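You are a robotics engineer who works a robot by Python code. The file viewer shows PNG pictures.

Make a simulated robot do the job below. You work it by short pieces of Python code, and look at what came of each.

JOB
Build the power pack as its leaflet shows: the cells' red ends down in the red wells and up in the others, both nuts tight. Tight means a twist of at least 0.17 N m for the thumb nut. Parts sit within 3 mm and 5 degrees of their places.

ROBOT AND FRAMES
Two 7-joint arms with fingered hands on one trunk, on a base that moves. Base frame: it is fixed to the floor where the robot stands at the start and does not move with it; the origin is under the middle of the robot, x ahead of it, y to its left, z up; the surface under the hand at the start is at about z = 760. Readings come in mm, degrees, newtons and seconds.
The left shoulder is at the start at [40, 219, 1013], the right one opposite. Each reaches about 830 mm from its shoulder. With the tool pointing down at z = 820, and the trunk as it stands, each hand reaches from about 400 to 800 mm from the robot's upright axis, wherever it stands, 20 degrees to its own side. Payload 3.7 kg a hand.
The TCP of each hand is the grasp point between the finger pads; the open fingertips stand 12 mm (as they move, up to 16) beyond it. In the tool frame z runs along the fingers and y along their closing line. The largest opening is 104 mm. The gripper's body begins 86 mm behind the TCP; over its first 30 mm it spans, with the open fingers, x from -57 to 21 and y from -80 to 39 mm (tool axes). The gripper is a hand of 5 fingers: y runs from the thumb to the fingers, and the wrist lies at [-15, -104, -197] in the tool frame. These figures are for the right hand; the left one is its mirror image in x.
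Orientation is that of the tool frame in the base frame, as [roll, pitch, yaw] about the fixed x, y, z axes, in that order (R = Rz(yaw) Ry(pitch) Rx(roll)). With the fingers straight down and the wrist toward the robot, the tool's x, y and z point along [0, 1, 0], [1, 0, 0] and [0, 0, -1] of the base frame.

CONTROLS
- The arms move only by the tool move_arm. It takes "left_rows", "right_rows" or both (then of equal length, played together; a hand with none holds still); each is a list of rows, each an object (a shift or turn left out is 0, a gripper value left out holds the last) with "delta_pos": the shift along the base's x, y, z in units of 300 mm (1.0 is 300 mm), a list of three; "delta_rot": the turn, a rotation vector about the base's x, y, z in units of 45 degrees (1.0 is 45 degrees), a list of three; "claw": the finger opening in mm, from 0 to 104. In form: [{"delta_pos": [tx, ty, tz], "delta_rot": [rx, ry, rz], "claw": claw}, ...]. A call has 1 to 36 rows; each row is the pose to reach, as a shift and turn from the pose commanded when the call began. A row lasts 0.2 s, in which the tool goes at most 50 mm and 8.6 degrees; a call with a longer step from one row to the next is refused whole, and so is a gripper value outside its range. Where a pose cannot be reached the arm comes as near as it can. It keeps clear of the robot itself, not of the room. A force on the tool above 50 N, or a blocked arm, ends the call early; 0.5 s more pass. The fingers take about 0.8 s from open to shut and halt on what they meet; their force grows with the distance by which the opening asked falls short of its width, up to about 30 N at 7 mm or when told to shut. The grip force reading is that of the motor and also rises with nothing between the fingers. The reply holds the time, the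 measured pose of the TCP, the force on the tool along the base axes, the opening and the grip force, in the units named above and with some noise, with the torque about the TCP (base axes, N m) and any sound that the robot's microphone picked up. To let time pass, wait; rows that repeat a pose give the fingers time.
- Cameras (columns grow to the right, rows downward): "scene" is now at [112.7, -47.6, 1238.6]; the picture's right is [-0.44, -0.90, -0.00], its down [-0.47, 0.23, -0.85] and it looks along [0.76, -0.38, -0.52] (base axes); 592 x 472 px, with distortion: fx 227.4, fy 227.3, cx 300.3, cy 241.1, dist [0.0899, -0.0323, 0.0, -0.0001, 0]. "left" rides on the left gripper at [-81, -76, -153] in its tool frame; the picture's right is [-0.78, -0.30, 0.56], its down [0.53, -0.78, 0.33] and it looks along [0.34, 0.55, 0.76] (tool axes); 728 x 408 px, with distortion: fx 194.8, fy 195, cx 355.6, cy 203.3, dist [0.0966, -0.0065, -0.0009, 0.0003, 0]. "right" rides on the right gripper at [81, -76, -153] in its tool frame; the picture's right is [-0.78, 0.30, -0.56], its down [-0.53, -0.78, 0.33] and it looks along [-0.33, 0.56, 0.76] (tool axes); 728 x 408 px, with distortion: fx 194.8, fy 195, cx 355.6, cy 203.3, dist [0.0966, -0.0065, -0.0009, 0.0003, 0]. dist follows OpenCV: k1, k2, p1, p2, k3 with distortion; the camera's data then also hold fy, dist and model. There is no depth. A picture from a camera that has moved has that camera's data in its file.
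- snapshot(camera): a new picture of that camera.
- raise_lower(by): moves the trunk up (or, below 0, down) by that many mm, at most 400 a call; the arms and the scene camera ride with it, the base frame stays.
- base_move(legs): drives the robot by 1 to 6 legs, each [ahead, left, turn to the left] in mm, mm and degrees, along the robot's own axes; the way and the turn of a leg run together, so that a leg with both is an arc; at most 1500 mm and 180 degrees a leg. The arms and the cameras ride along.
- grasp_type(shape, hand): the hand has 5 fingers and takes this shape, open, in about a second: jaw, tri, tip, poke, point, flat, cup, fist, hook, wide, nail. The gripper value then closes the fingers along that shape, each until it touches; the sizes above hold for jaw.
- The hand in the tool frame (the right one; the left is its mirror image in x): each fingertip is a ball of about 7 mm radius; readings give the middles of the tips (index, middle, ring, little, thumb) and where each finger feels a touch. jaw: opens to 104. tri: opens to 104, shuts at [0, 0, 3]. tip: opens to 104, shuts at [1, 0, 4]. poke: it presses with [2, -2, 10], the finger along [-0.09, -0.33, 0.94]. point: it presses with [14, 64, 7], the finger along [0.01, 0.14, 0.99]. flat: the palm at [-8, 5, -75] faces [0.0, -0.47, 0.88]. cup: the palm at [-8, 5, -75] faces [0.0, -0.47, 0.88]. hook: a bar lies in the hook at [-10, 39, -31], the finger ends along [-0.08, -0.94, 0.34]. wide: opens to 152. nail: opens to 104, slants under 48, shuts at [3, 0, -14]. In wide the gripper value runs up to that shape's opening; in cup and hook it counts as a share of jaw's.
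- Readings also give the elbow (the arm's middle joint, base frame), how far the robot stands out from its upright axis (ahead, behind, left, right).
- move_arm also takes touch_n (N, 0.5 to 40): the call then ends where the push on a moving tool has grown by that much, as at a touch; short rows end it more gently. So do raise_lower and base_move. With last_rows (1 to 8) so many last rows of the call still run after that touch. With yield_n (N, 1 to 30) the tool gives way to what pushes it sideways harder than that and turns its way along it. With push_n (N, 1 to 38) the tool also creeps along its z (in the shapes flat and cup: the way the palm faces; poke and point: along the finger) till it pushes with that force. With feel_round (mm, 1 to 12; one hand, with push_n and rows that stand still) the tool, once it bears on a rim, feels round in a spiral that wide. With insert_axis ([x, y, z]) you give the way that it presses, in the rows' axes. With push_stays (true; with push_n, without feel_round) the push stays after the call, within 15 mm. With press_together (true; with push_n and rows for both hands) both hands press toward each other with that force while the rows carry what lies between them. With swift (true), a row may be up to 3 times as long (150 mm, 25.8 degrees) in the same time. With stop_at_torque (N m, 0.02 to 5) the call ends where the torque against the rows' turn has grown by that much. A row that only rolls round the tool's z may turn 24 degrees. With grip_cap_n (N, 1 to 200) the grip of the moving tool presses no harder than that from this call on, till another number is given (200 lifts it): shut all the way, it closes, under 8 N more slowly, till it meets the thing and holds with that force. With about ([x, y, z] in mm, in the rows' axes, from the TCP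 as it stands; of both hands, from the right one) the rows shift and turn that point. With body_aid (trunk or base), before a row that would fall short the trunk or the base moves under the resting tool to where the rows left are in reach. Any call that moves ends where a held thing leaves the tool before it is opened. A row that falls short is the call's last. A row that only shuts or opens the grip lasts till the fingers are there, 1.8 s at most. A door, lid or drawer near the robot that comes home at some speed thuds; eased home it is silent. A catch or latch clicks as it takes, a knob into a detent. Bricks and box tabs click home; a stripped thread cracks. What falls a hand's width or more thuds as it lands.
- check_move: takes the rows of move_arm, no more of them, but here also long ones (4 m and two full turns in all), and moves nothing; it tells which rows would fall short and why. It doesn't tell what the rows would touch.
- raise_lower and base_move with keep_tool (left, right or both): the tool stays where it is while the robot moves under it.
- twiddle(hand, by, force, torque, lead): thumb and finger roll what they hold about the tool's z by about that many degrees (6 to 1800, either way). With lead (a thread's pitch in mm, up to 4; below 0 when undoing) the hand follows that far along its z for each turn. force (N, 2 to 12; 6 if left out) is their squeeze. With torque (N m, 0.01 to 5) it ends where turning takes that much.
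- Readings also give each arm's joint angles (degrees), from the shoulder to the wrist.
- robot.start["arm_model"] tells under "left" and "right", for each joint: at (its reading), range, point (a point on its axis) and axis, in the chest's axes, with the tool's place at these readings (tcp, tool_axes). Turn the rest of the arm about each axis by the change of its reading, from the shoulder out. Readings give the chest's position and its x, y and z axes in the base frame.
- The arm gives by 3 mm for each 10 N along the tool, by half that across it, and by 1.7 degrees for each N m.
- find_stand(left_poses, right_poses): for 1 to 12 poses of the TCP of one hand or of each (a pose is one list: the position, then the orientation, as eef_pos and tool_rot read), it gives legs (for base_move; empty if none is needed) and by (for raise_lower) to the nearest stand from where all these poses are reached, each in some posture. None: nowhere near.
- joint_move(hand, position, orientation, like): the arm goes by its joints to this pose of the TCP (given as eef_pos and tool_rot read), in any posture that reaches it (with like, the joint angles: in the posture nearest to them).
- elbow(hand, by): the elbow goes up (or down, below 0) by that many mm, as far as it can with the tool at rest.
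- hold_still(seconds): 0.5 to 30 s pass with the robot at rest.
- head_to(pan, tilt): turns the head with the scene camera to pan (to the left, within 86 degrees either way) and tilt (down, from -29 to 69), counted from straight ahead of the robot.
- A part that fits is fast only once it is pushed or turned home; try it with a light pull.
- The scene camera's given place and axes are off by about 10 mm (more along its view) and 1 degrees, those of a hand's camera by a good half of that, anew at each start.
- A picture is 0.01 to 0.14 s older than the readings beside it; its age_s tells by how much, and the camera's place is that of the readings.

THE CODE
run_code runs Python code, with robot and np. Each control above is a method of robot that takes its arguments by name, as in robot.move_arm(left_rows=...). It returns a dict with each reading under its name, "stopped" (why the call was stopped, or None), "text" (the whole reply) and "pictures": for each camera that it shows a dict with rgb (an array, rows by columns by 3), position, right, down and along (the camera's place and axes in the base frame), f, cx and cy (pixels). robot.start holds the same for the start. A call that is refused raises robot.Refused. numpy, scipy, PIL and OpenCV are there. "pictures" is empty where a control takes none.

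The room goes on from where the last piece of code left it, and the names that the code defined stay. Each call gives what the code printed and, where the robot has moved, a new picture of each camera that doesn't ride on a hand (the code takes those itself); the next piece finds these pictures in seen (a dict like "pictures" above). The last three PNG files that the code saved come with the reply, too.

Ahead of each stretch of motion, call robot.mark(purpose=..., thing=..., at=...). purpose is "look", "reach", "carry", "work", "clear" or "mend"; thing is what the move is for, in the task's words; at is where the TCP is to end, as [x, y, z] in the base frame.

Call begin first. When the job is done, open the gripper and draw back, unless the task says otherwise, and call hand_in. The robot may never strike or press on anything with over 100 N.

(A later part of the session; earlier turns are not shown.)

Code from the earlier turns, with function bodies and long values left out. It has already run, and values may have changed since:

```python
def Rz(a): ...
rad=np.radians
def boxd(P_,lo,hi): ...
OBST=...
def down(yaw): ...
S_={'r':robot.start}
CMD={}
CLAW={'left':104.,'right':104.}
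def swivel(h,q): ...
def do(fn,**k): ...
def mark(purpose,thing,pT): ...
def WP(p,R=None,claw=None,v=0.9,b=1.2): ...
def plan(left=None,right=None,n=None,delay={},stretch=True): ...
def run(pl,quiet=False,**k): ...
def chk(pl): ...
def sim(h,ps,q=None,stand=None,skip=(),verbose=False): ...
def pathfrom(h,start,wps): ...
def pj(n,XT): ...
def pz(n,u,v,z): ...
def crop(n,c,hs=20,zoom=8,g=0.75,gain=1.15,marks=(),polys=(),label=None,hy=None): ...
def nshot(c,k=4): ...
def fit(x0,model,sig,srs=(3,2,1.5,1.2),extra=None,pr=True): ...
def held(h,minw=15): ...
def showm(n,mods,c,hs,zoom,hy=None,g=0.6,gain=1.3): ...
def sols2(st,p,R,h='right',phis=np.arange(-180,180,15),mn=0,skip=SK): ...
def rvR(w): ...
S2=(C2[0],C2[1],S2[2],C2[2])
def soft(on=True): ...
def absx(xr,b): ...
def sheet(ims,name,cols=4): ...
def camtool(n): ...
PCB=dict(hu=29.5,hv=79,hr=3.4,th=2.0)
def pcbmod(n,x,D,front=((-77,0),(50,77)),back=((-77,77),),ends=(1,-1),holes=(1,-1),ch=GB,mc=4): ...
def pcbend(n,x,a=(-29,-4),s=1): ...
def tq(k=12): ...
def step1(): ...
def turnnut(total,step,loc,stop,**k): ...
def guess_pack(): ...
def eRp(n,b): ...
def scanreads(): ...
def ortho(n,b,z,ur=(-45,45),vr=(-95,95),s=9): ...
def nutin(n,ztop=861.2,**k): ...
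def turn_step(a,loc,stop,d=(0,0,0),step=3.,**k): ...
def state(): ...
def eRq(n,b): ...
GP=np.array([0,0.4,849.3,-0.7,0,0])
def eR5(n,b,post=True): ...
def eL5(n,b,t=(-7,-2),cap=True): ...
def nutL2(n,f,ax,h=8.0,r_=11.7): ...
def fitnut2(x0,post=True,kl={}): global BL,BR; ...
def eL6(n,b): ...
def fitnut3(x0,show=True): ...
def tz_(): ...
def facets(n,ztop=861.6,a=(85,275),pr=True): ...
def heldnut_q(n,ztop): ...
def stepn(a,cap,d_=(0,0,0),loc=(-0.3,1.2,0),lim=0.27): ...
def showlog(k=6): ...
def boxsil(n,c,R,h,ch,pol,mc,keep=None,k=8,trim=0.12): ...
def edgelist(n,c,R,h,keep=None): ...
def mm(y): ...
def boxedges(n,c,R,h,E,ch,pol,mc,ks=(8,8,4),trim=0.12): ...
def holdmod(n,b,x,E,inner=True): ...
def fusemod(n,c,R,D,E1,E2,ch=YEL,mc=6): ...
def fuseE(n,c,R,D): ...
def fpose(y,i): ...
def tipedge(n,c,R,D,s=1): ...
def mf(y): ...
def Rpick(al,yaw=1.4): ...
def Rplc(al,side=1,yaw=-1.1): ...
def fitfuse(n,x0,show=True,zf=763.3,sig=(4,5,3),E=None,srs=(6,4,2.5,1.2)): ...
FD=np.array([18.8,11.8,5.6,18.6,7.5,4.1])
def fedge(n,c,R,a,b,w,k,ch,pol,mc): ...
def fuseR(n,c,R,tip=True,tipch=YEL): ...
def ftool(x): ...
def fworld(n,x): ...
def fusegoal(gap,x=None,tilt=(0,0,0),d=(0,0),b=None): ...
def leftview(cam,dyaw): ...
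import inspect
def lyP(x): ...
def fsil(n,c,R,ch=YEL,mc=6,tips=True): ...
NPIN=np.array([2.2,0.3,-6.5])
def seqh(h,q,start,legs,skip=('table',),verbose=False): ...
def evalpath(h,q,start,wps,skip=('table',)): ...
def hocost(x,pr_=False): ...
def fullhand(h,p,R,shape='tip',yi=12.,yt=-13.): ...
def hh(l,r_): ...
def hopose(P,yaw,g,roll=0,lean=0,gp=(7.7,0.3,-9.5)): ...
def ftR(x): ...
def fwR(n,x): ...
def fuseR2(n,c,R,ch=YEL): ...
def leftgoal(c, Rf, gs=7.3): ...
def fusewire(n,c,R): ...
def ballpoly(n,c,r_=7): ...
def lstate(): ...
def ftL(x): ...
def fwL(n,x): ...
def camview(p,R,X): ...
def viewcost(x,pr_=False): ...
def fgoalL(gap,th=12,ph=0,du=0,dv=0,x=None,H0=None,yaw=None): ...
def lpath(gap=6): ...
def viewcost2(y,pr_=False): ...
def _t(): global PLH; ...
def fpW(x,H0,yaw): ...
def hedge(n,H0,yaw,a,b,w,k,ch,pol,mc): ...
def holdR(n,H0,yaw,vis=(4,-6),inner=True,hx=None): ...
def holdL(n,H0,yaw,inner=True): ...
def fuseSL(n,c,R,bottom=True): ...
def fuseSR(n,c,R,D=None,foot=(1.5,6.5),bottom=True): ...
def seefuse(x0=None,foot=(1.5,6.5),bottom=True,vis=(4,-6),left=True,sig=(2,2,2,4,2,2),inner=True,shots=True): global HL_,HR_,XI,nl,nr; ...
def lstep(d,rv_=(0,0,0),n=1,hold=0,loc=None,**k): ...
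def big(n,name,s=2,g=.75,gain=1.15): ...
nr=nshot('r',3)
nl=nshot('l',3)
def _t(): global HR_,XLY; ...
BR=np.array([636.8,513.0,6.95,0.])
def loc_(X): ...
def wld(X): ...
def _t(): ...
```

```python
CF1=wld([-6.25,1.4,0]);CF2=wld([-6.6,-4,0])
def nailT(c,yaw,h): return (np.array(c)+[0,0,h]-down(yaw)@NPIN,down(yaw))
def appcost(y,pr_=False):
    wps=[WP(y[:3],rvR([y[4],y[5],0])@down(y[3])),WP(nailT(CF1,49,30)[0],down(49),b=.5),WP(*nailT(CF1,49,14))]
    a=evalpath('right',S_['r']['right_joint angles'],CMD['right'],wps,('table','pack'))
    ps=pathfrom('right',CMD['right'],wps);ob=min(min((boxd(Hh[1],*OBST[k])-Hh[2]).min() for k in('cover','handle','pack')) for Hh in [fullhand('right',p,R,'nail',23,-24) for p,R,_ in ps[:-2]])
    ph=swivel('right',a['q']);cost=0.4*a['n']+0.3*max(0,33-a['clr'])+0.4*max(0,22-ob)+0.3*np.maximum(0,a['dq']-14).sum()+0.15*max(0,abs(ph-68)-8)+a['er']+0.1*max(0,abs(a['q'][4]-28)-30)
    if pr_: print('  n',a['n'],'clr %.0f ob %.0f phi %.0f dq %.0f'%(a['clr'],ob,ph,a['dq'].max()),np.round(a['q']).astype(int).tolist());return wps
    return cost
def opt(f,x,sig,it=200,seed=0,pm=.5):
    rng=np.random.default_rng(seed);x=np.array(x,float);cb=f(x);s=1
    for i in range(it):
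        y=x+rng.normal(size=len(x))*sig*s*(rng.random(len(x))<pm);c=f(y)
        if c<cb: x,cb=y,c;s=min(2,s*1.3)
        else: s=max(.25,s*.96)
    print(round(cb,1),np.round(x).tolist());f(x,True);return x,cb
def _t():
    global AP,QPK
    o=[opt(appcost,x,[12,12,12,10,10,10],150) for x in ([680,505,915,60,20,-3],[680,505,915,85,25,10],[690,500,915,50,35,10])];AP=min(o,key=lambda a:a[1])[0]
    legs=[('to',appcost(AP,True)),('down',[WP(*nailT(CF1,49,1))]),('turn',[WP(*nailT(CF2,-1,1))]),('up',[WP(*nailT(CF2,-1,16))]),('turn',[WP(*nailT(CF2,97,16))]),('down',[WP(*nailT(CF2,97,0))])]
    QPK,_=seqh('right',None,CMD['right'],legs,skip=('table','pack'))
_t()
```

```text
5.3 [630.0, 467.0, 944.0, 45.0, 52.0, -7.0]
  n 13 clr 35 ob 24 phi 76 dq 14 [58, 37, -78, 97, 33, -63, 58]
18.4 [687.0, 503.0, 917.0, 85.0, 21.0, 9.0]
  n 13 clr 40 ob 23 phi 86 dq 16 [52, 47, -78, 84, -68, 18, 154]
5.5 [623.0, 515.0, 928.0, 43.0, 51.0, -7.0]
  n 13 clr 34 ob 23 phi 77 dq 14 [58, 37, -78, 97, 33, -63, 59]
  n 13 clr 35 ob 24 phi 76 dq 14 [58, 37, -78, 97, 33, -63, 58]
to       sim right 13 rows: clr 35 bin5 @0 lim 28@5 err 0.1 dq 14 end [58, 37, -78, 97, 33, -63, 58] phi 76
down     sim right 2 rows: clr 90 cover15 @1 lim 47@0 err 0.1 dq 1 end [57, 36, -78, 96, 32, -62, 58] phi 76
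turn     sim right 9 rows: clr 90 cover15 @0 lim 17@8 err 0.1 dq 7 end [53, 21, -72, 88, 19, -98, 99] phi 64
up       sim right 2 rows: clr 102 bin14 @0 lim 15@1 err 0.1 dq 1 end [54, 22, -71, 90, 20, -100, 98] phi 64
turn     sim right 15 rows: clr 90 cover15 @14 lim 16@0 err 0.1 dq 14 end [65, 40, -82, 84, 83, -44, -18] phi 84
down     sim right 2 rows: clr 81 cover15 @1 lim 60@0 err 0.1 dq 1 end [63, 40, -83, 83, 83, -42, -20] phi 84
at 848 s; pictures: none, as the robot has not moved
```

```python
HOLDC=np.array([650.3,486.7,857.7]);HYAW=6.25
XL_=np.array([-1.5,-2.0,10.3,5,0,3.])
def hocost2(x,pr_=False):
    P=x[:3];pr,Rr__,pl,Rl__=hopose(P,x[3],x[4],x[5],0,gp=(9,-0.3,-8.7));pp_,Rp__=nailT(CF2,97,0)
    wr=[WP(pp_+[0,0,24],None,b=.4),WP(pr,Rr__)];a=evalpath('right',QPK,(pp_,Rp__),wr,('table','pack'))
    wl=np.array([x[6],x[7],x[8]]);b0=evalpath('left',S_['r']['left_joint angles'],CMD['left'],[WP(wl,Rl__)],('table','pack'))
    b=evalpath('left',b0['q'],b0['end'],[WP(pl-Rl__[:,2]*55,Rl__),WP(pl,Rl__)],('table','pack'))
    g,Rg__=fgoalL(6);c=evalpath('left',b['q'],b['end'],[WP(pl-Rl__[:,2]*30),WP(g+[0,0,22],Rg__),WP(g,Rg__)],('table','pack'))
    HR=fullhand('right',pr,Rr__,'nail',15,-15);HL=fullhand('left',pl,Rl__)
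    ob=min((boxd(Hh[1],*OBST[k])-Hh[2]).min() for k in('cover','handle','pack','bin') for Hh in (HR,HL))
    HW=fullhand('left',wl,Rl__,yi=16,yt=-17);dl=min(hh(HW,fullhand('right',*nailT(CF2,y,8),'nail',23,-24))[0] for y in(-5,25,60,97))
    cost=0.6*a['n']+0.25*c['n']+0.25*b['n']+0.1*b0['n']+0.04*max(0,P[2]-870)+0.5*max(0,25-ob)+0.4*max(0,45-dl)+0.3*max(0,520-P[0])+0.01*x[5]**2
    for e in (a,b0,b,c): cost+=0.4*max(0,35-e['clr'])+0.5*max(0,12-e['m'])+0.3*max(0,20-e['mend'])+e['er']+0.3*np.maximum(0,e['dq']-15).sum()+0.1*max(0,15-abs(e['q'][5]))
    if pr_:
        print('  ob %.0f dl %.0f'%(ob,dl))
        for e in (a,b0,b,c): print('  n',e['n'],'clr %.0f m %.0f er %.1f dq %.0f'%(e['clr'],e['m'],e['er'],e['dq'].max()),np.round(e['q']).astype(int).tolist())
    return cost
def _t():
    global HO2
    o=[opt(hocost2,x,[15,15,8,8,8,5,15,15,15],170,pm=.4) for x in ([560,480,890,85,55,0,560,700,980],[560,400,880,60,55,0,560,700,980],[620,510,905,90,50,0,600,700,980])];HO2=min(o,key=lambda a:a[1])[0]
_t()
```

```text
11.6 [541.0, 494.0, 914.0, 95.0, 51.0, 2.0, 578.0, 688.0, 1040.0]
  ob 28 dl 58
  n 9 clr 87 m 37 er 0.1 dq 8 [57, 34, -71, 65, 127, -70, -26]
  n 8 clr 116 m 30 er 0.0 dq 6 [57, 38, -63, 101, 25, -31, 43]
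  n 8 clr 51 m 22 er 0.0 dq 8 [26, 22, -64, 112, -20, -45, 55]
  n 6 clr 42 m 24 er 0.0 dq 13 [47, 1, -67, 80, 9, -55, 44]
13.5 [583.0, 382.0, 912.0, 77.0, 59.0, 2.0, 528.0, 670.0, 1089.0]
  ob 35 dl 82
  n 11 clr 58 m 24 er 0.1 dq 8 [44, 56, -66, 79, 140, -61, -28]
  n 9 clr 117 m 30 er 0.1 dq 11 [69, 47, -66, 103, 78, -34, 1]
  n 10 clr 38 m 27 er 0.1 dq 13 [39, 9, -73, 102, 3, -44, 41]
  n 6 clr 40 m 24 er 0.0 dq 9 [47, 1, -67, 80, 9, -55, 44]
11.3 [556.0, 517.0, 907.0, 101.0, 48.0, -0.0, 587.0, 678.0, 1056.0]
  ob 25 dl 48
  n 9 clr 84 m 39 er 0.1 dq 9 [61, 26, -71, 52, 125, -76, -34]
  n 8 clr 116 m 30 er 0.0 dq 6 [55, 35, -60, 104, 11, -38, 52]
  n 8 clr 41 m 25 er 0.0 dq 8 [26, 20, -64, 107, -31, -43, 63]
  n 6 clr 43 m 24 er 0.0 dq 12 [48, 1, -68, 80, 9, -55, 46]
at 848 s; pictures: none, as the robot has not moved
```

```python
HO2=np.array([545,495,914,95,52,0,578,688,1040.])
def _t():
    global PLH
    hocost2(HO2,True)
    pr,Rr__,pl,Rl__=hopose(HO2[:3],*HO2[3:6],0,gp=(9,-0.3,-8.7))
    wps=appcost(AP,True);wps[0]['claw']=30.
    PLH=plan(left=[WP(HO2[6:9],Rl__,claw=16)],right=wps,delay={'right':3},stretch=False)
    print([hh(fullhand('left',a[0],a[1],yi=16,yt=-17),fullhand('right',b[0],b[1],'nail',23,-24))[0] for a,b in zip(PLH['left'],PLH['right'])])
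    sim('left',PLH['left'],None,S2,('table','pack'));sim('right',PLH['right'],None,S2,('table','pack'),verbose=2);chk(PLH)
_t()
```

```text
ob 28 dl 58
  n 10 clr 83 m 36 er 0.1 dq 8 [57, 34, -70, 65, 128, -69, -27]
  n 8 clr 116 m 30 er 0.0 dq 6 [58, 38, -64, 101, 27, -31, 40]
  n 8 clr 53 m 23 er 0.0 dq 8 [28, 22, -65, 112, -18, -45, 54]
  n 6 clr 44 m 24 er 0.1 dq 13 [47, 1, -67, 80, 9, -55, 44]
  n 13 clr 35 ob 24 phi 76 dq 14 [58, 37, -78, 97, 33, -63, 58]
[56.1, 67.0, 90.9, 117.6, 148.1, 181.4, 207.3, 208.1, 187.0, 169.2, 151.1, 133.4, 117.1, 103.5, 99.1, 105.8]
 sim left 16 rows: clr 116 bin5 @0 lim 30@0 err 0.0 dq 6 end [58, 38, -64, 101, 27, -31, 40] phi 68
    0 [724.1 490.2 919.8] [ 18  34 -20  79 -44  30  85] phi 47 36 bin5 err 0.1
    2 [724.1 490.2 919.8] [ 18  34 -20  79 -44  30  85] phi 47 36 bin5 err 0.1
    4 [702.3 484.9 925.5] [ 14  37 -22  89 -44  18  93] phi 51 35 bin5 err 0.0
    6 [658.1 474.2 937.1] [  9  45 -32 106 -39  -7 104] phi 61 46 leaf5 err 0.0
    8 [630.5 475.3 931.7] [ 23  54 -52 116 -17 -31  97] phi 72 80 leaf5 err 0.1
    10 [630.9 488.1 911.2] [ 41  52 -66 114   6 -43  80] phi 76 121 cover15 err 0.0
    12 [631.4 500.9 890.7] [ 53  45 -73 108  24 -55  67] phi 76 113 cover15 err 0.0
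    14 [631.9 511.7 868.8] [ 59  37 -77  99  34 -64  58] phi 76 104 cover15 err 0.0
 sim right 16 rows: clr 35 bin5 @3 lim 28@8 err 0.1 dq 14 end [58, 37, -78, 97, 33, -63, 58] phi 76
16 rows; every row is in reach
at 848 s; pictures: scene
```

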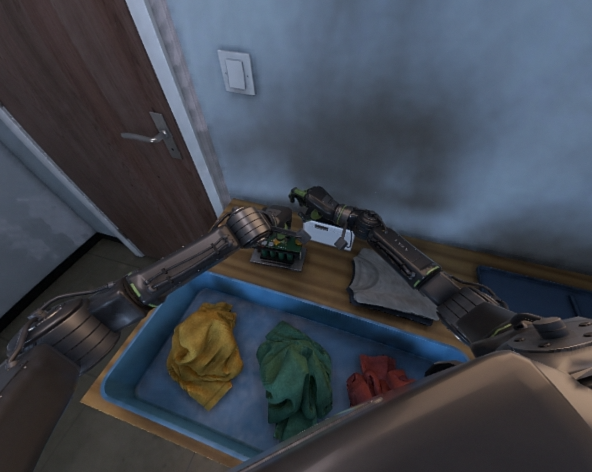

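```python
def lyfit(n,x0,sig=(3,3,.4,6,.5,.5),srs=(6,4,2.5,1.2),keep=None):
    E=fuseE(n,*lyP(x0),FD);m_=lambda x:[e for i,e in enumerate(fusemod(n,*lyP(x),FD,*E)) if keep is None or i in keep]
    return fit(x0,m_,sig,srs=srs),m_
def _t():
    global nr,nl,XLY
    mark('mend','fuse',nailT(CF1,49,1)[0])
    run(PLH);state();nr=nshot('r',4);nl=nshot('l',4)
    x,m_=lyfit(nr,XLY);XLY=x;c,Rf=lyP(x);p_,R_=camtool(nr);g=R_.T@(c+Rf@[0,-2.15,-3.2]-p_);print('centre in tool',g,'to move',R_@(g-NPIN),'tcp',p_)
    sheet([showm(nr,m_(x),pj(nr,c)[0],45,10),crop(nl,pj(nl,c)[0],45,10,g=.6,gain=1.3)],'a.png',2)
_t()
```

```text
t 851.9 chest [ 143.9  265.3 1220.3] hd 39.9 ["left joints allow a turn about the tool's z of: [20.0, -130.0]", "right joints allow a turn about the tool's z of: [140.0, -130.0]"]
  left [ 580.1  687.4 1038. ] err [ 2.1 -0.6 -2. ] [-0.2  0.1  0.1] F [-0.  -0.7  0.3] w 15.2 g 0.1 | q [58, 38, -64, 101, 27, -31, 42] phi 68 clr 170 bin5
  right [630.3 512.6 855.4] err [-1.6  0.6 -1.5] [-0.   0.1  0.2] F [ 0.4 -0.1  0.3] w 30.7 g 0.0 | q [58, 37, -77, 98, 33, -64, 58] phi 76 clr 44 pack15
yaw 49.2 p [630.3 512.6 855.4] w 30.7 g 0.0 F [-0.4  0.1 -0.3] T -0.02 0.01 [-0.030] I [  2.   21.1 -14.5] M [ -9.   -4.2 -48.3] T [  1.5 -22.5 -16. ] None 
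fit [633.71, 515.42, 852.4, 148.93, 0.05, -0.17] sd [0.32, 0.11, 0.39, 1.1, 0.5, 0.49] n 37/41 med 0.14
centre in tool [-1.6  2.9  6.9] to move [  4.5  -0.5 -13.4] tcp [629.5 512.4 856.1]
at 852 s; pictures: scene, a.png
```

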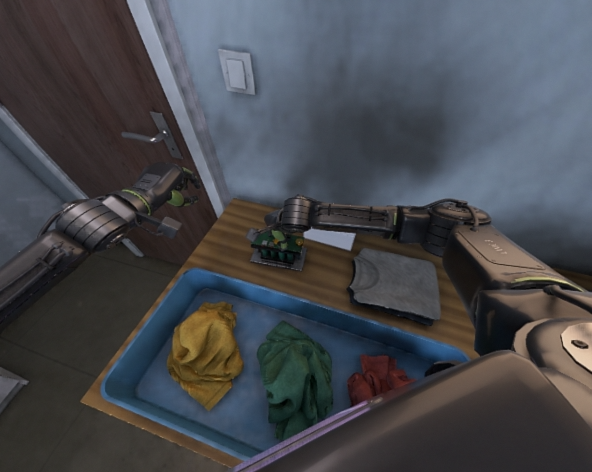

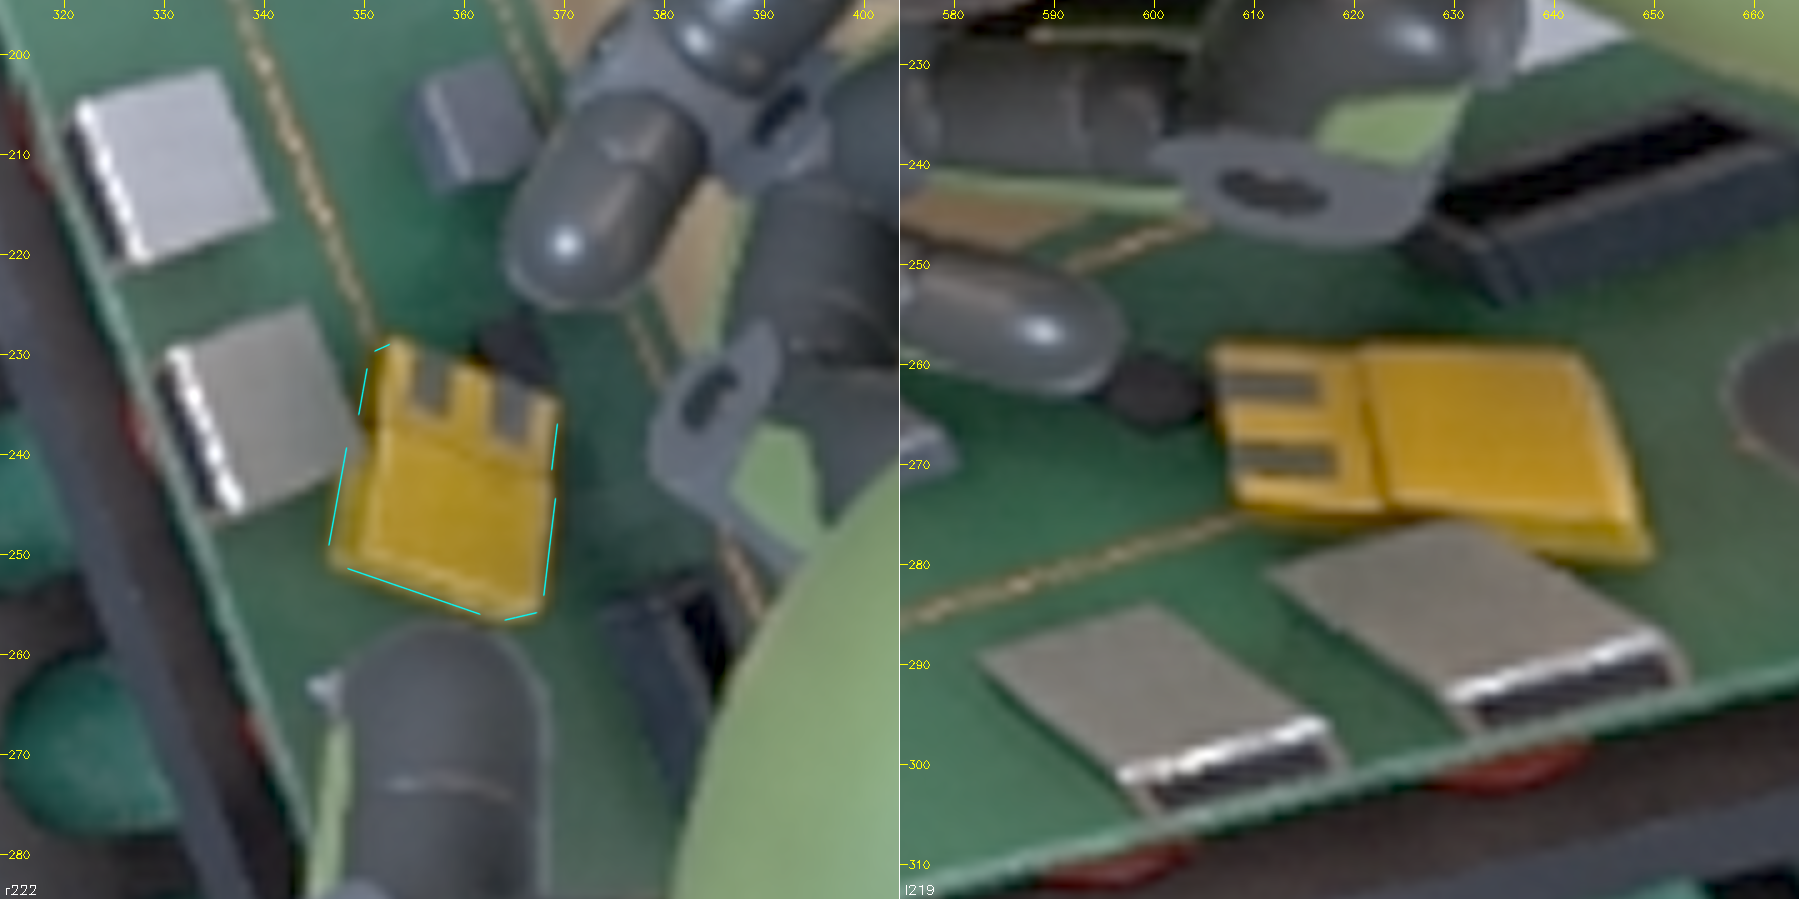

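```python
def rstep(d,rv_=(0,0,0),n=1,hold=0,loc=None,claw=None,**k):
    p,R=CMD['right'];loc=NPIN if loc is None else np.array(loc,float);c=p+R@loc;ps=[]
    for t in np.arange(1,n+1)/n: R2_=rvR(np.array(rv_,float)*t)@R;ps.append((c+np.array(d,float)*t-R2_@loc,R2_,claw))
    r=run({'right':ps+[ps[-1]]*hold},quiet=True,**k);print('t',r['time_s'],end=' ');state();return r
def seely(x0,keep=None):
    global nr,nl,XLY
    nr=nshot('r',3);nl=nshot('l',3)
    x,m_=lyfit(nr,x0,keep=keep);XLY=x;c,Rf=lyP(x);p_,R_=camtool(nr);g=R_.T@(c+Rf@[0,-2.15,-3.2]-p_);print('centre in tool',g,'to move',R_@(g-NPIN),'tcp',p_,'local',loc_(c+Rf@[0,-2.15,0]),'blades dir %.1f'%(x[3]-90))
    sheet([showm(nr,m_(x),pj(nr,c)[0],45,10),crop(nl,pj(nl,c)[0],45,10,g=.6,gain=1.3)],'a.png',2)
def _t():
    p,R=CMD['right'];R2_=down(47);c=p+R@NPIN
    ps=[(c+d-R2_@NPIN,R2_,29.) for d in np.array([[3,-.4,-3],[4.2,-.5,-6],[4.2,-.5,-9],[4.2,-.5,-11],[4.2,-.5,-12.5]])]
    run({'right':ps},quiet=True,touch_n=1.5);state()
    seely(XLY)
_t()
```

```text
yaw 47.3 p [634.8 511.7 845.6] w 29.9 g 0.1 F [-0.   0.3  1. ] T 0.02 0.06 [-0.030] I [  2.   21.1 -14.5] M [ -9.   -4.2 -48.3] T [  1.5 -22.5 -16. ] None 
fit [634.19, 515.0, 852.27, 151.19, 0.18, -0.24] sd [0.34, 0.14, 0.39, 1.25, 0.5, 0.49] n 34/41 med 0.28
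centre in tool [ 1.7  0.8 -3.6] to move [ 0.7  0.1 -2.9] tcp [633.8 511.3 845.5] local [-3.6  0.6  2.9] blades dir 61.2
at 854 s; pictures: scene, a.png
```

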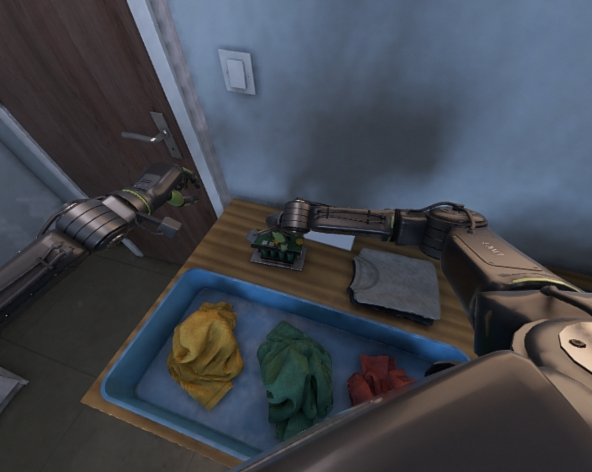

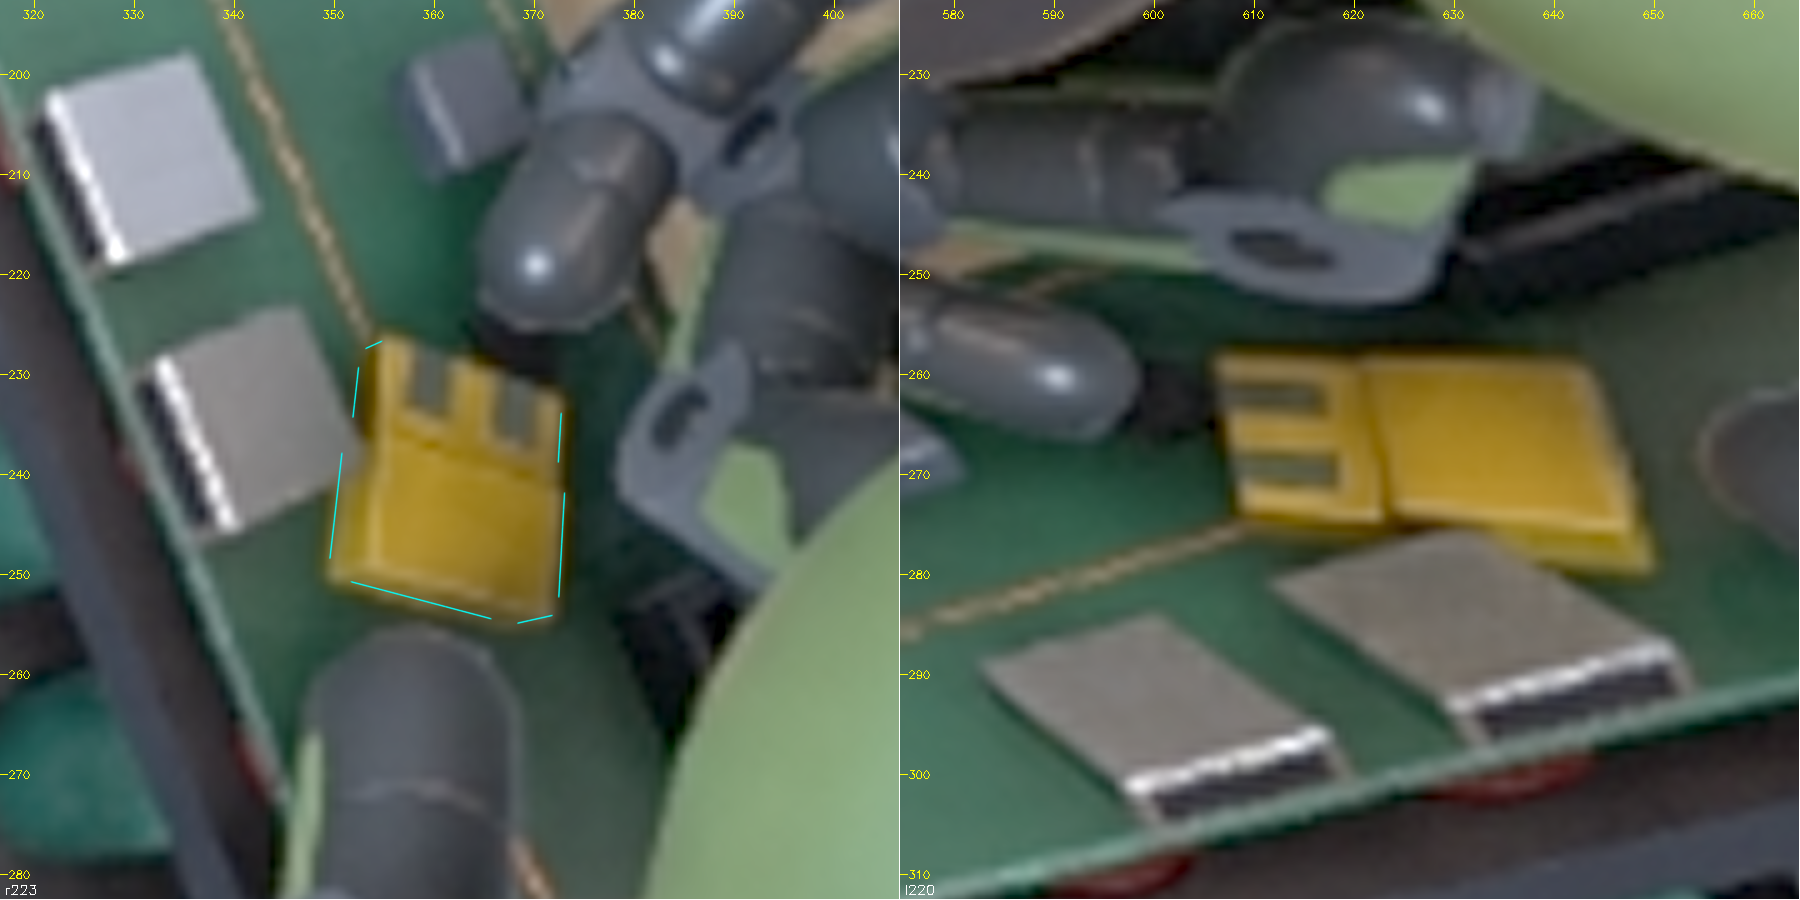

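```python
def _t():
    rstep([0.4,0.1,-1.9],n=2,claw=23.,touch_n=2,grip_cap_n=2.5)
    r=do('move_arm',right_rows=[{'claw':0.}]*2,grip_cap_n=2.5);CLAW['right']=0.;state()
    seely(XLY,keep=(0,1,2,4,5))
_t()
```

```text
t 855.6 yaw 47.2 p [634.3 512.6 842.7] w 26.1 g 2.5 F [-1.8  0.9 -2.9] T -0.07 0.04 [0.040] I [  2.3  18.5 -14.7] M [ -9.1  -4.3 -50.1] T [  1.6 -20.  -14.3] None 
yaw 47.2 p [634.3 512.3 842.6] w 18.3 g 2.6 F [-1.9 -1.3 -4.4] T -0.13 0.07 [0.069] I [  2.6  15.6 -14.4] M [ -7.9  -3.4 -52.4] T [  2.9 -15.7 -15.8] None 
fit [636.53, 519.48, 852.2, 141.84, 0.27, -0.22] sd [0.46, 0.31, 0.4, 2.12, 0.5, 0.5] n 18/34 med 0.46
centre in tool [ 2.7  5.1 -5.6] to move [ 2.9  3.8 -0.9] tcp [633.7 512.3 843.4] local [-1.   4.9  2.8] blades dir 51.8
at 857 s; pictures: scene, a.png
```

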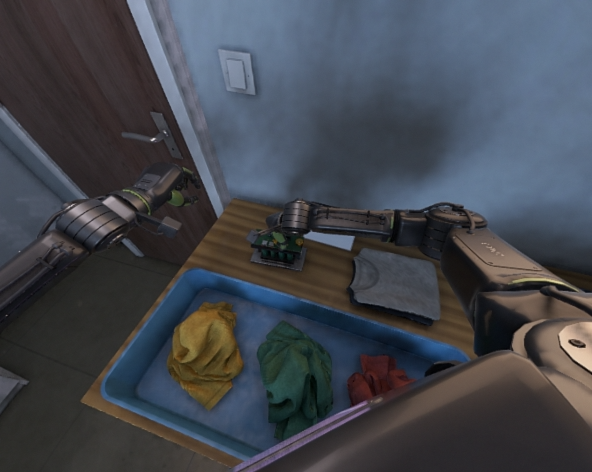

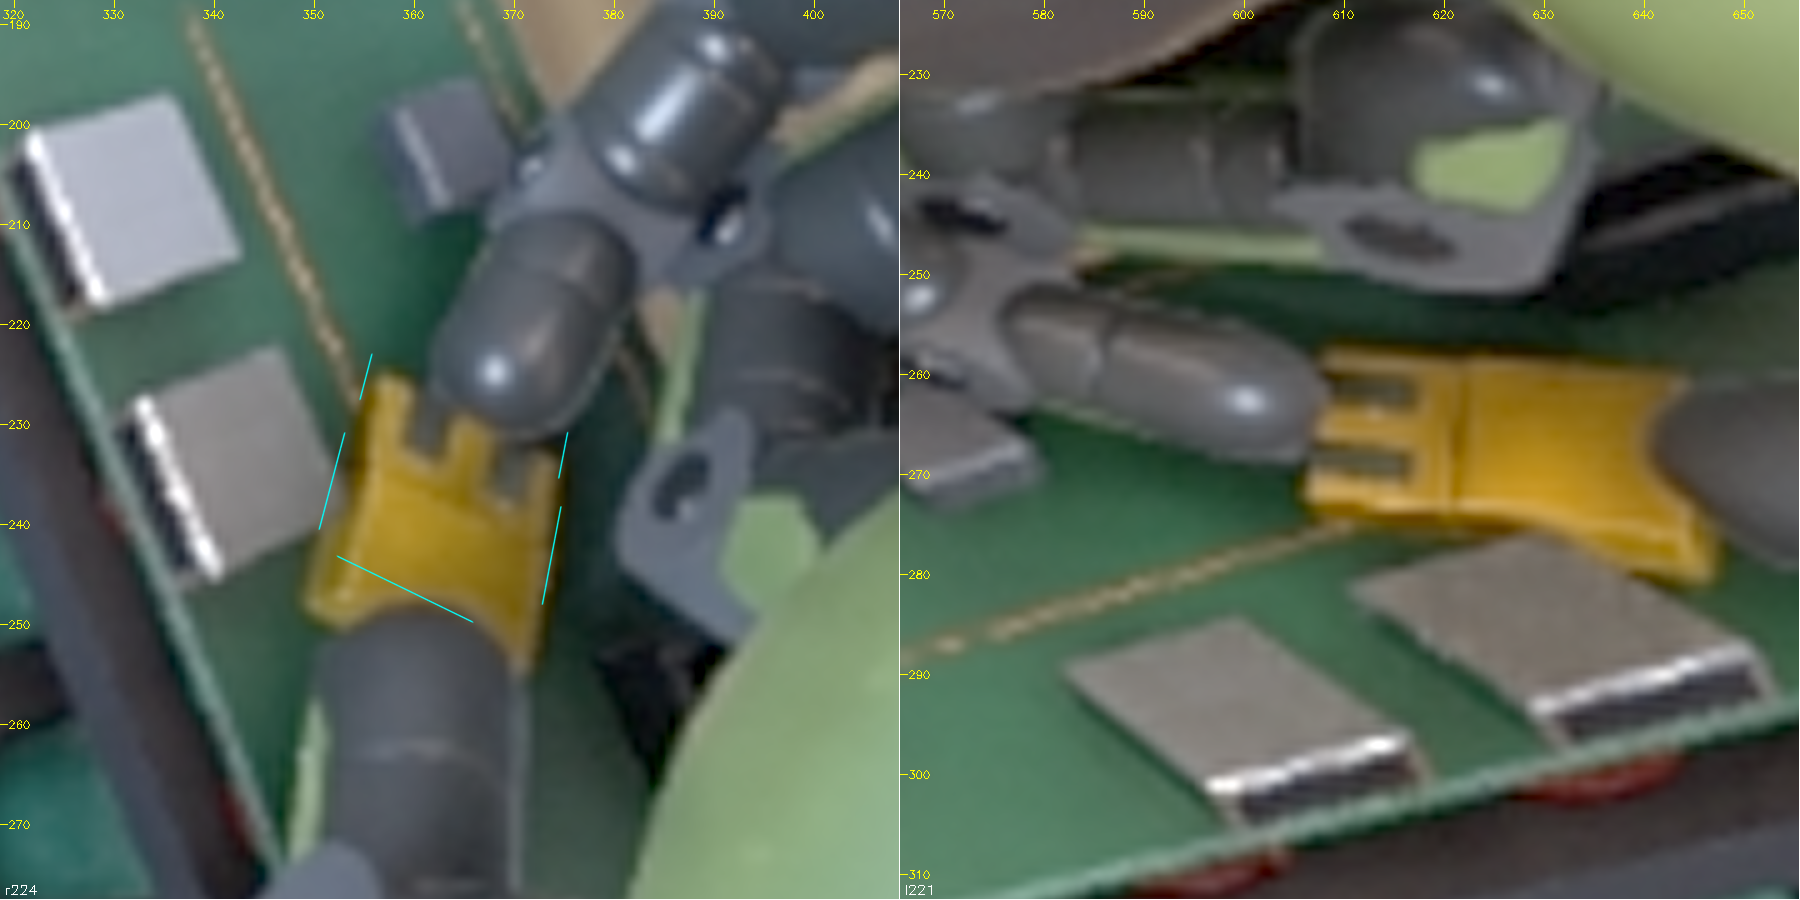

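```python
def _t():
    mark('mend','fuse',CMD['right'][0]+[0.5,-4.5,0.6])
    rstep([0.3,-2.5,0.7],(0,0,-12),n=2,claw=0.,grip_cap_n=3)
    if not held('right',12): print('no hold');seely(XLY*[0,0,0,0,0,0]+[634,513,852.4,132,0,0],keep=(1,2,4,5));return
    rstep([0.3,-2.3,0],(0,0,-32),n=5,claw=0.,grip_cap_n=3)
    seely([635,511,852.4,97,0,0],keep=(1,2,4,5))
_t()
```

```text
t 858.0 yaw 35.0 p [634.4 508.7 844.8] w 14.2 g 3.4 F [-0.  -1.1 -4.5] T -0.02 0.02 [-0.060] I [  3.1  14.3 -14.1] M [ -7.7  -4.2 -52.8] T [  3. -15. -16.] None 
no hold
fit [634.73, 511.94, 852.31, 125.14, 0.1, 0.05] sd [2.49, 1.7, 0.4, 1.66, 0.5, 0.5] n 15/24 med 0.28
centre in tool [ 2.3 -0.5 -1.7] to move [-0.8 -0.4 -4.8] tcp [634.7 509.1 847.4] local [-4.1 -1.8  2.9] blades dir 35.1
at 858 s; pictures: scene, a.png
```

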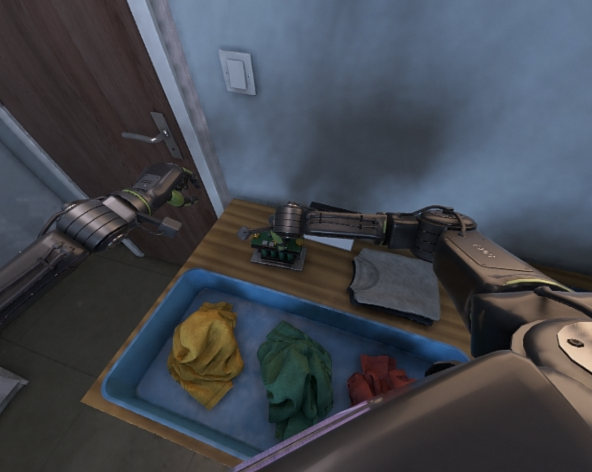

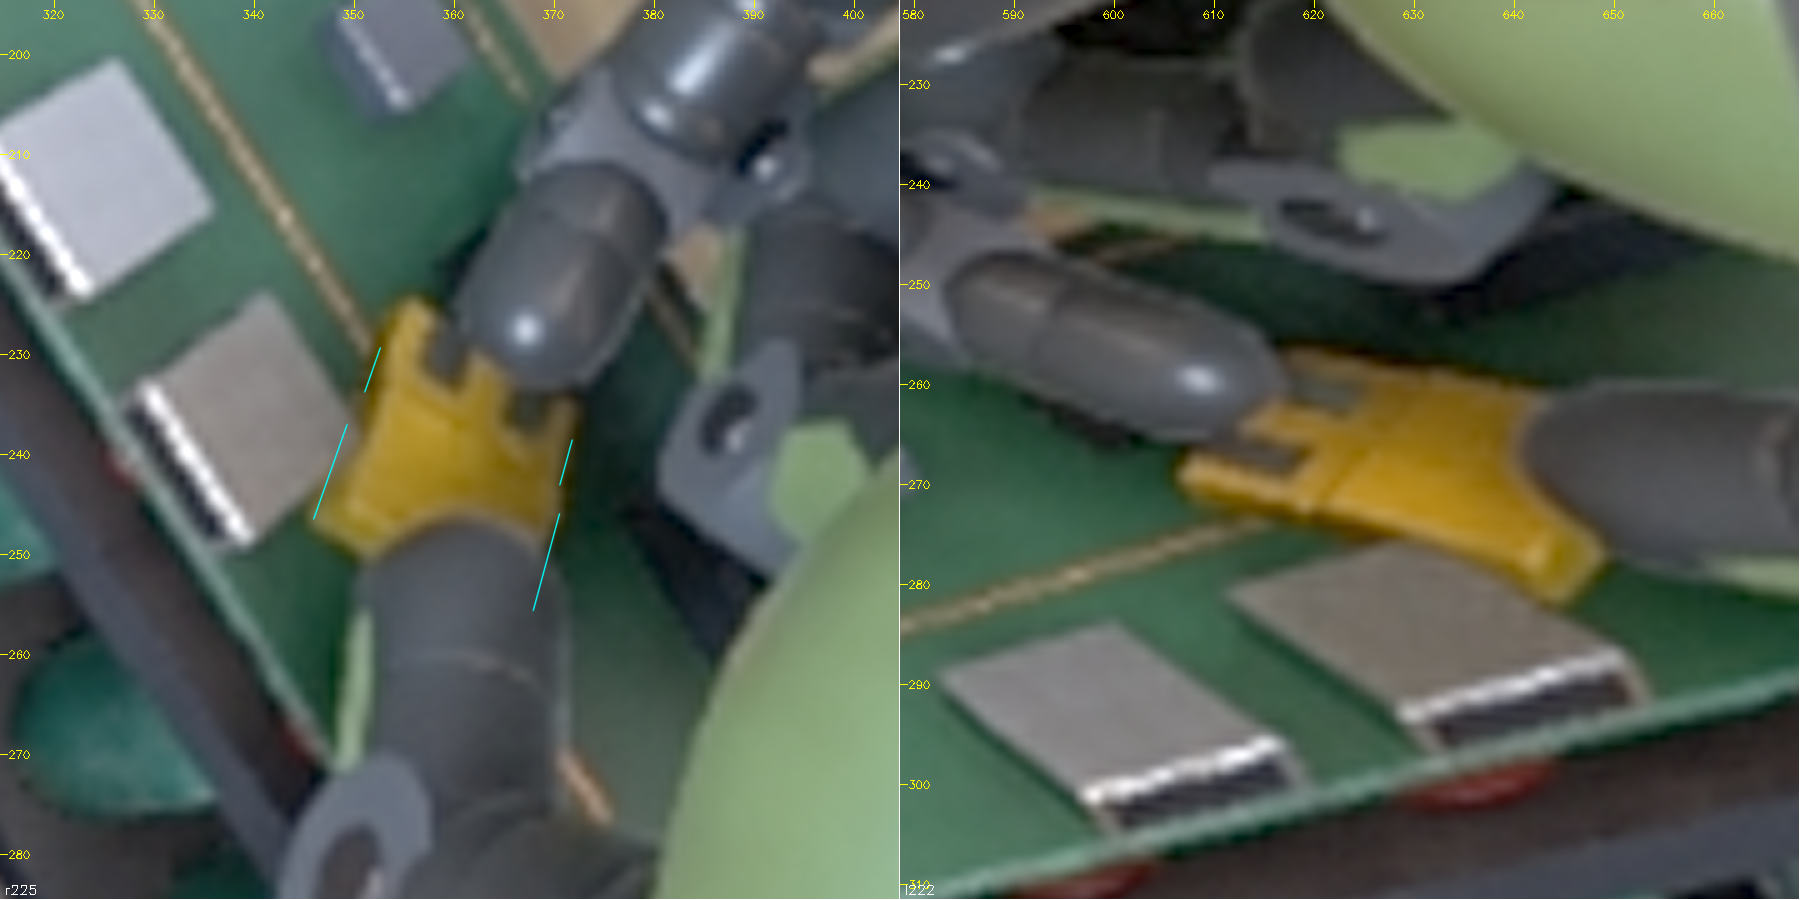

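```python
def _t():
    print([l for l in S_['r']['text'].split('\n') if 'touch' in l])
    rstep([0.0,-2.0,-0.2],(0,0,-29),n=4,claw=0.,grip_cap_n=2.5)
    global nr,nl
    nr=nshot('r',3);nl=nshot('l',3)
    sheet([crop(nr,(360,240),45,10,g=.6,gain=1.3),crop(nl,(628,266),45,10,g=.6,gain=1.3),ortho(nl,BR,855.8,(-35,35),(-35,35),12),ortho(nr,BR,855.8,(-35,35),(-35,35),12)],'a.png',2)
_t()
```

```text
[]
t 859.2 yaw 5.9 p [634.8 506.2 845.2] w 14.1 g 2.2 F [-0.7  0.2 -3. ] T -0.02 0.02 [-0.070] I [  3.1  14.3 -14.1] M [ -7.9  -4.  -51.9] T [  1.8 -14.7 -15.1] [[2.1, 10.3, -8.9], None, None, None, [7.2, -11.0, -8.5]]
at 859 s; pictures: scene, a.png
```

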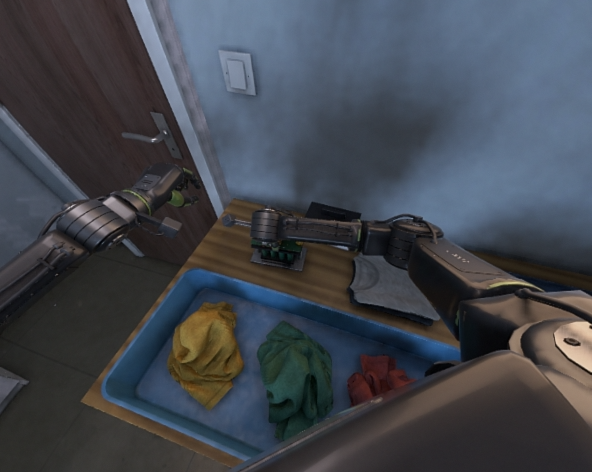

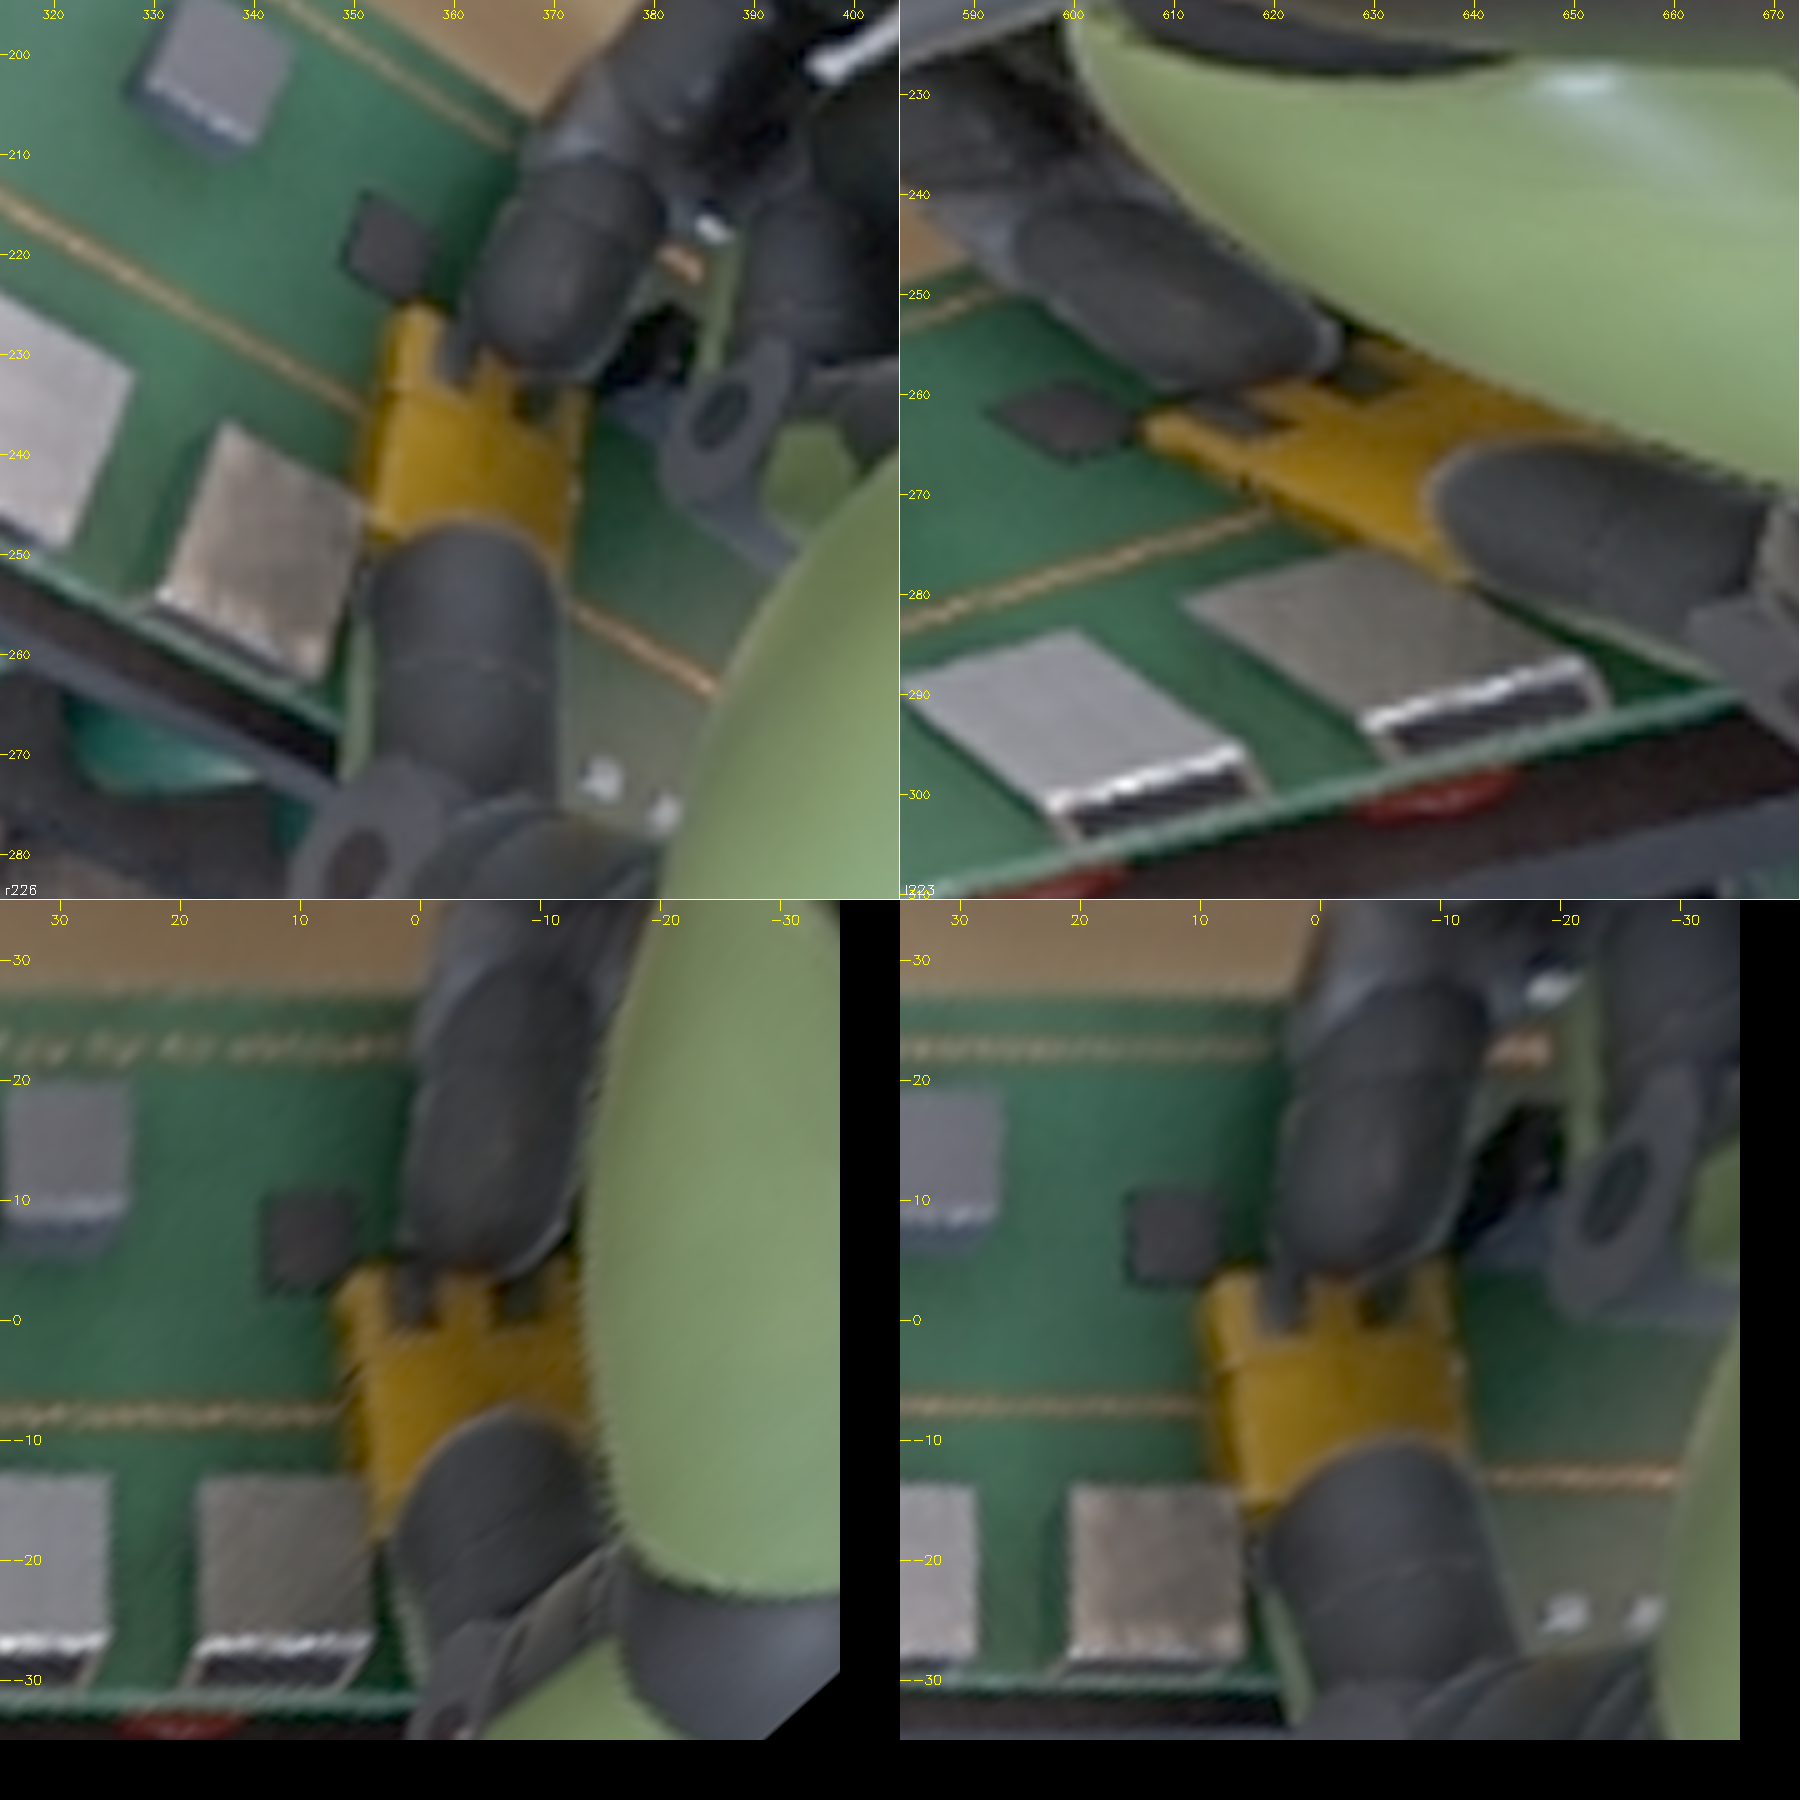

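```python
def _t():
    rstep([0.3,-1.3,0],(0,0,-5),n=1,claw=0.,grip_cap_n=2.5)
    r=do('move_arm',right_rows=[{'claw':27.}]);CLAW['right']=27.;state()
    p,R=CMD['right'];c=p+R@NPIN
    P_1=plan(right=[WP(p+[0,0,17],None,claw=29,v=.4,b=.35),WP(c+[0,0,14]-down(97)@NPIN,down(97))])
    print(len(P_1['right']),[round(a[0][2]+6.5,1) for a in P_1['right']]);sim('right',P_1['right'],None,S2,('table','pack'))
    run(P_1);state()
    seely([635,508,852.4,98,0,0])
_t()
```

```text
t 859.8 yaw 1.1 p [635.  506.8 844.8] w 14.2 g 2.2 F [-0.4 -0.  -2.4] T -0.02 0.04 [-0.030] I [  3.1  14.3 -14.1] M [ -7.9  -4.  -51.9] T [  1.8 -14.7 -15.1] [[2.0, 10.0, -9.4], None, None, None, [7.0, -11.5, -8.5]] 
yaw 1.1 p [635.1 504.6 843.3] w 27.8 g 0.0 F [-0.8  0.7 -0.9] T 0.00 0.01 [0.000] I [  1.7  22.1 -14.5] M [ -7.7  -4.3 -47.1] T [  2.3 -20.6 -14.5] None 
15 [np.float64(861.5), np.float64(866.3), np.float64(866.1), np.float64(865.9), np.float64(865.6), np.float64(865.4), np.float64(865.1), np.float64(864.9), np.float64(864.7), np.float64(864.4), np.float64(864.2), np.float64(864.0), np.float64(863.7), np.float64(863.6), np.float64(863.5)]
 sim right 15 rows: clr 85 cover15 @14 lim 18@0 err 0.1 dq 15 end [65, 40, -82, 83, 84, -43, -20] phi 84
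t 864.5 chest [ 144.2  265.9 1221.8] hd 39.9 ["right joints allow a turn about the tool's z of: [190.0, -80.0]"]
  right [636.8 507.6 858.8] err [-1.   0.2  1.8] [ 0.1  0.  -0.1] F [0.6 0.2 0. ] w 28.3 g 0.1 | q [64, 41, -81, 84, 83, -44, -19] phi 84 clr 48 pack15
yaw 96.9 p [636.8 507.6 858.8] w 28.3 g 0.1 F [-0.6  0.1  0. ] T 0.00 -0.03 [-0.010] I [  1.7  22.1 -14.5] M [ -7.7  -4.3 -47.1] T [  1.7 -21.7 -15.3] None 
fit [634.03, 508.6, 852.26, 97.83, -0.02, -0.08] sd [0.21, 0.27, 0.4, 1.27, 0.5, 0.5] n 33/41 med 0.17
centre in tool [3.4 1.3 9.8] to move [ -1.3   0.9 -16.3] tcp [635.4 507.4 858.8] local [-5.4 -4.1  2.9] blades dir 7.8
at 864 s; pictures: scene, a.png
```

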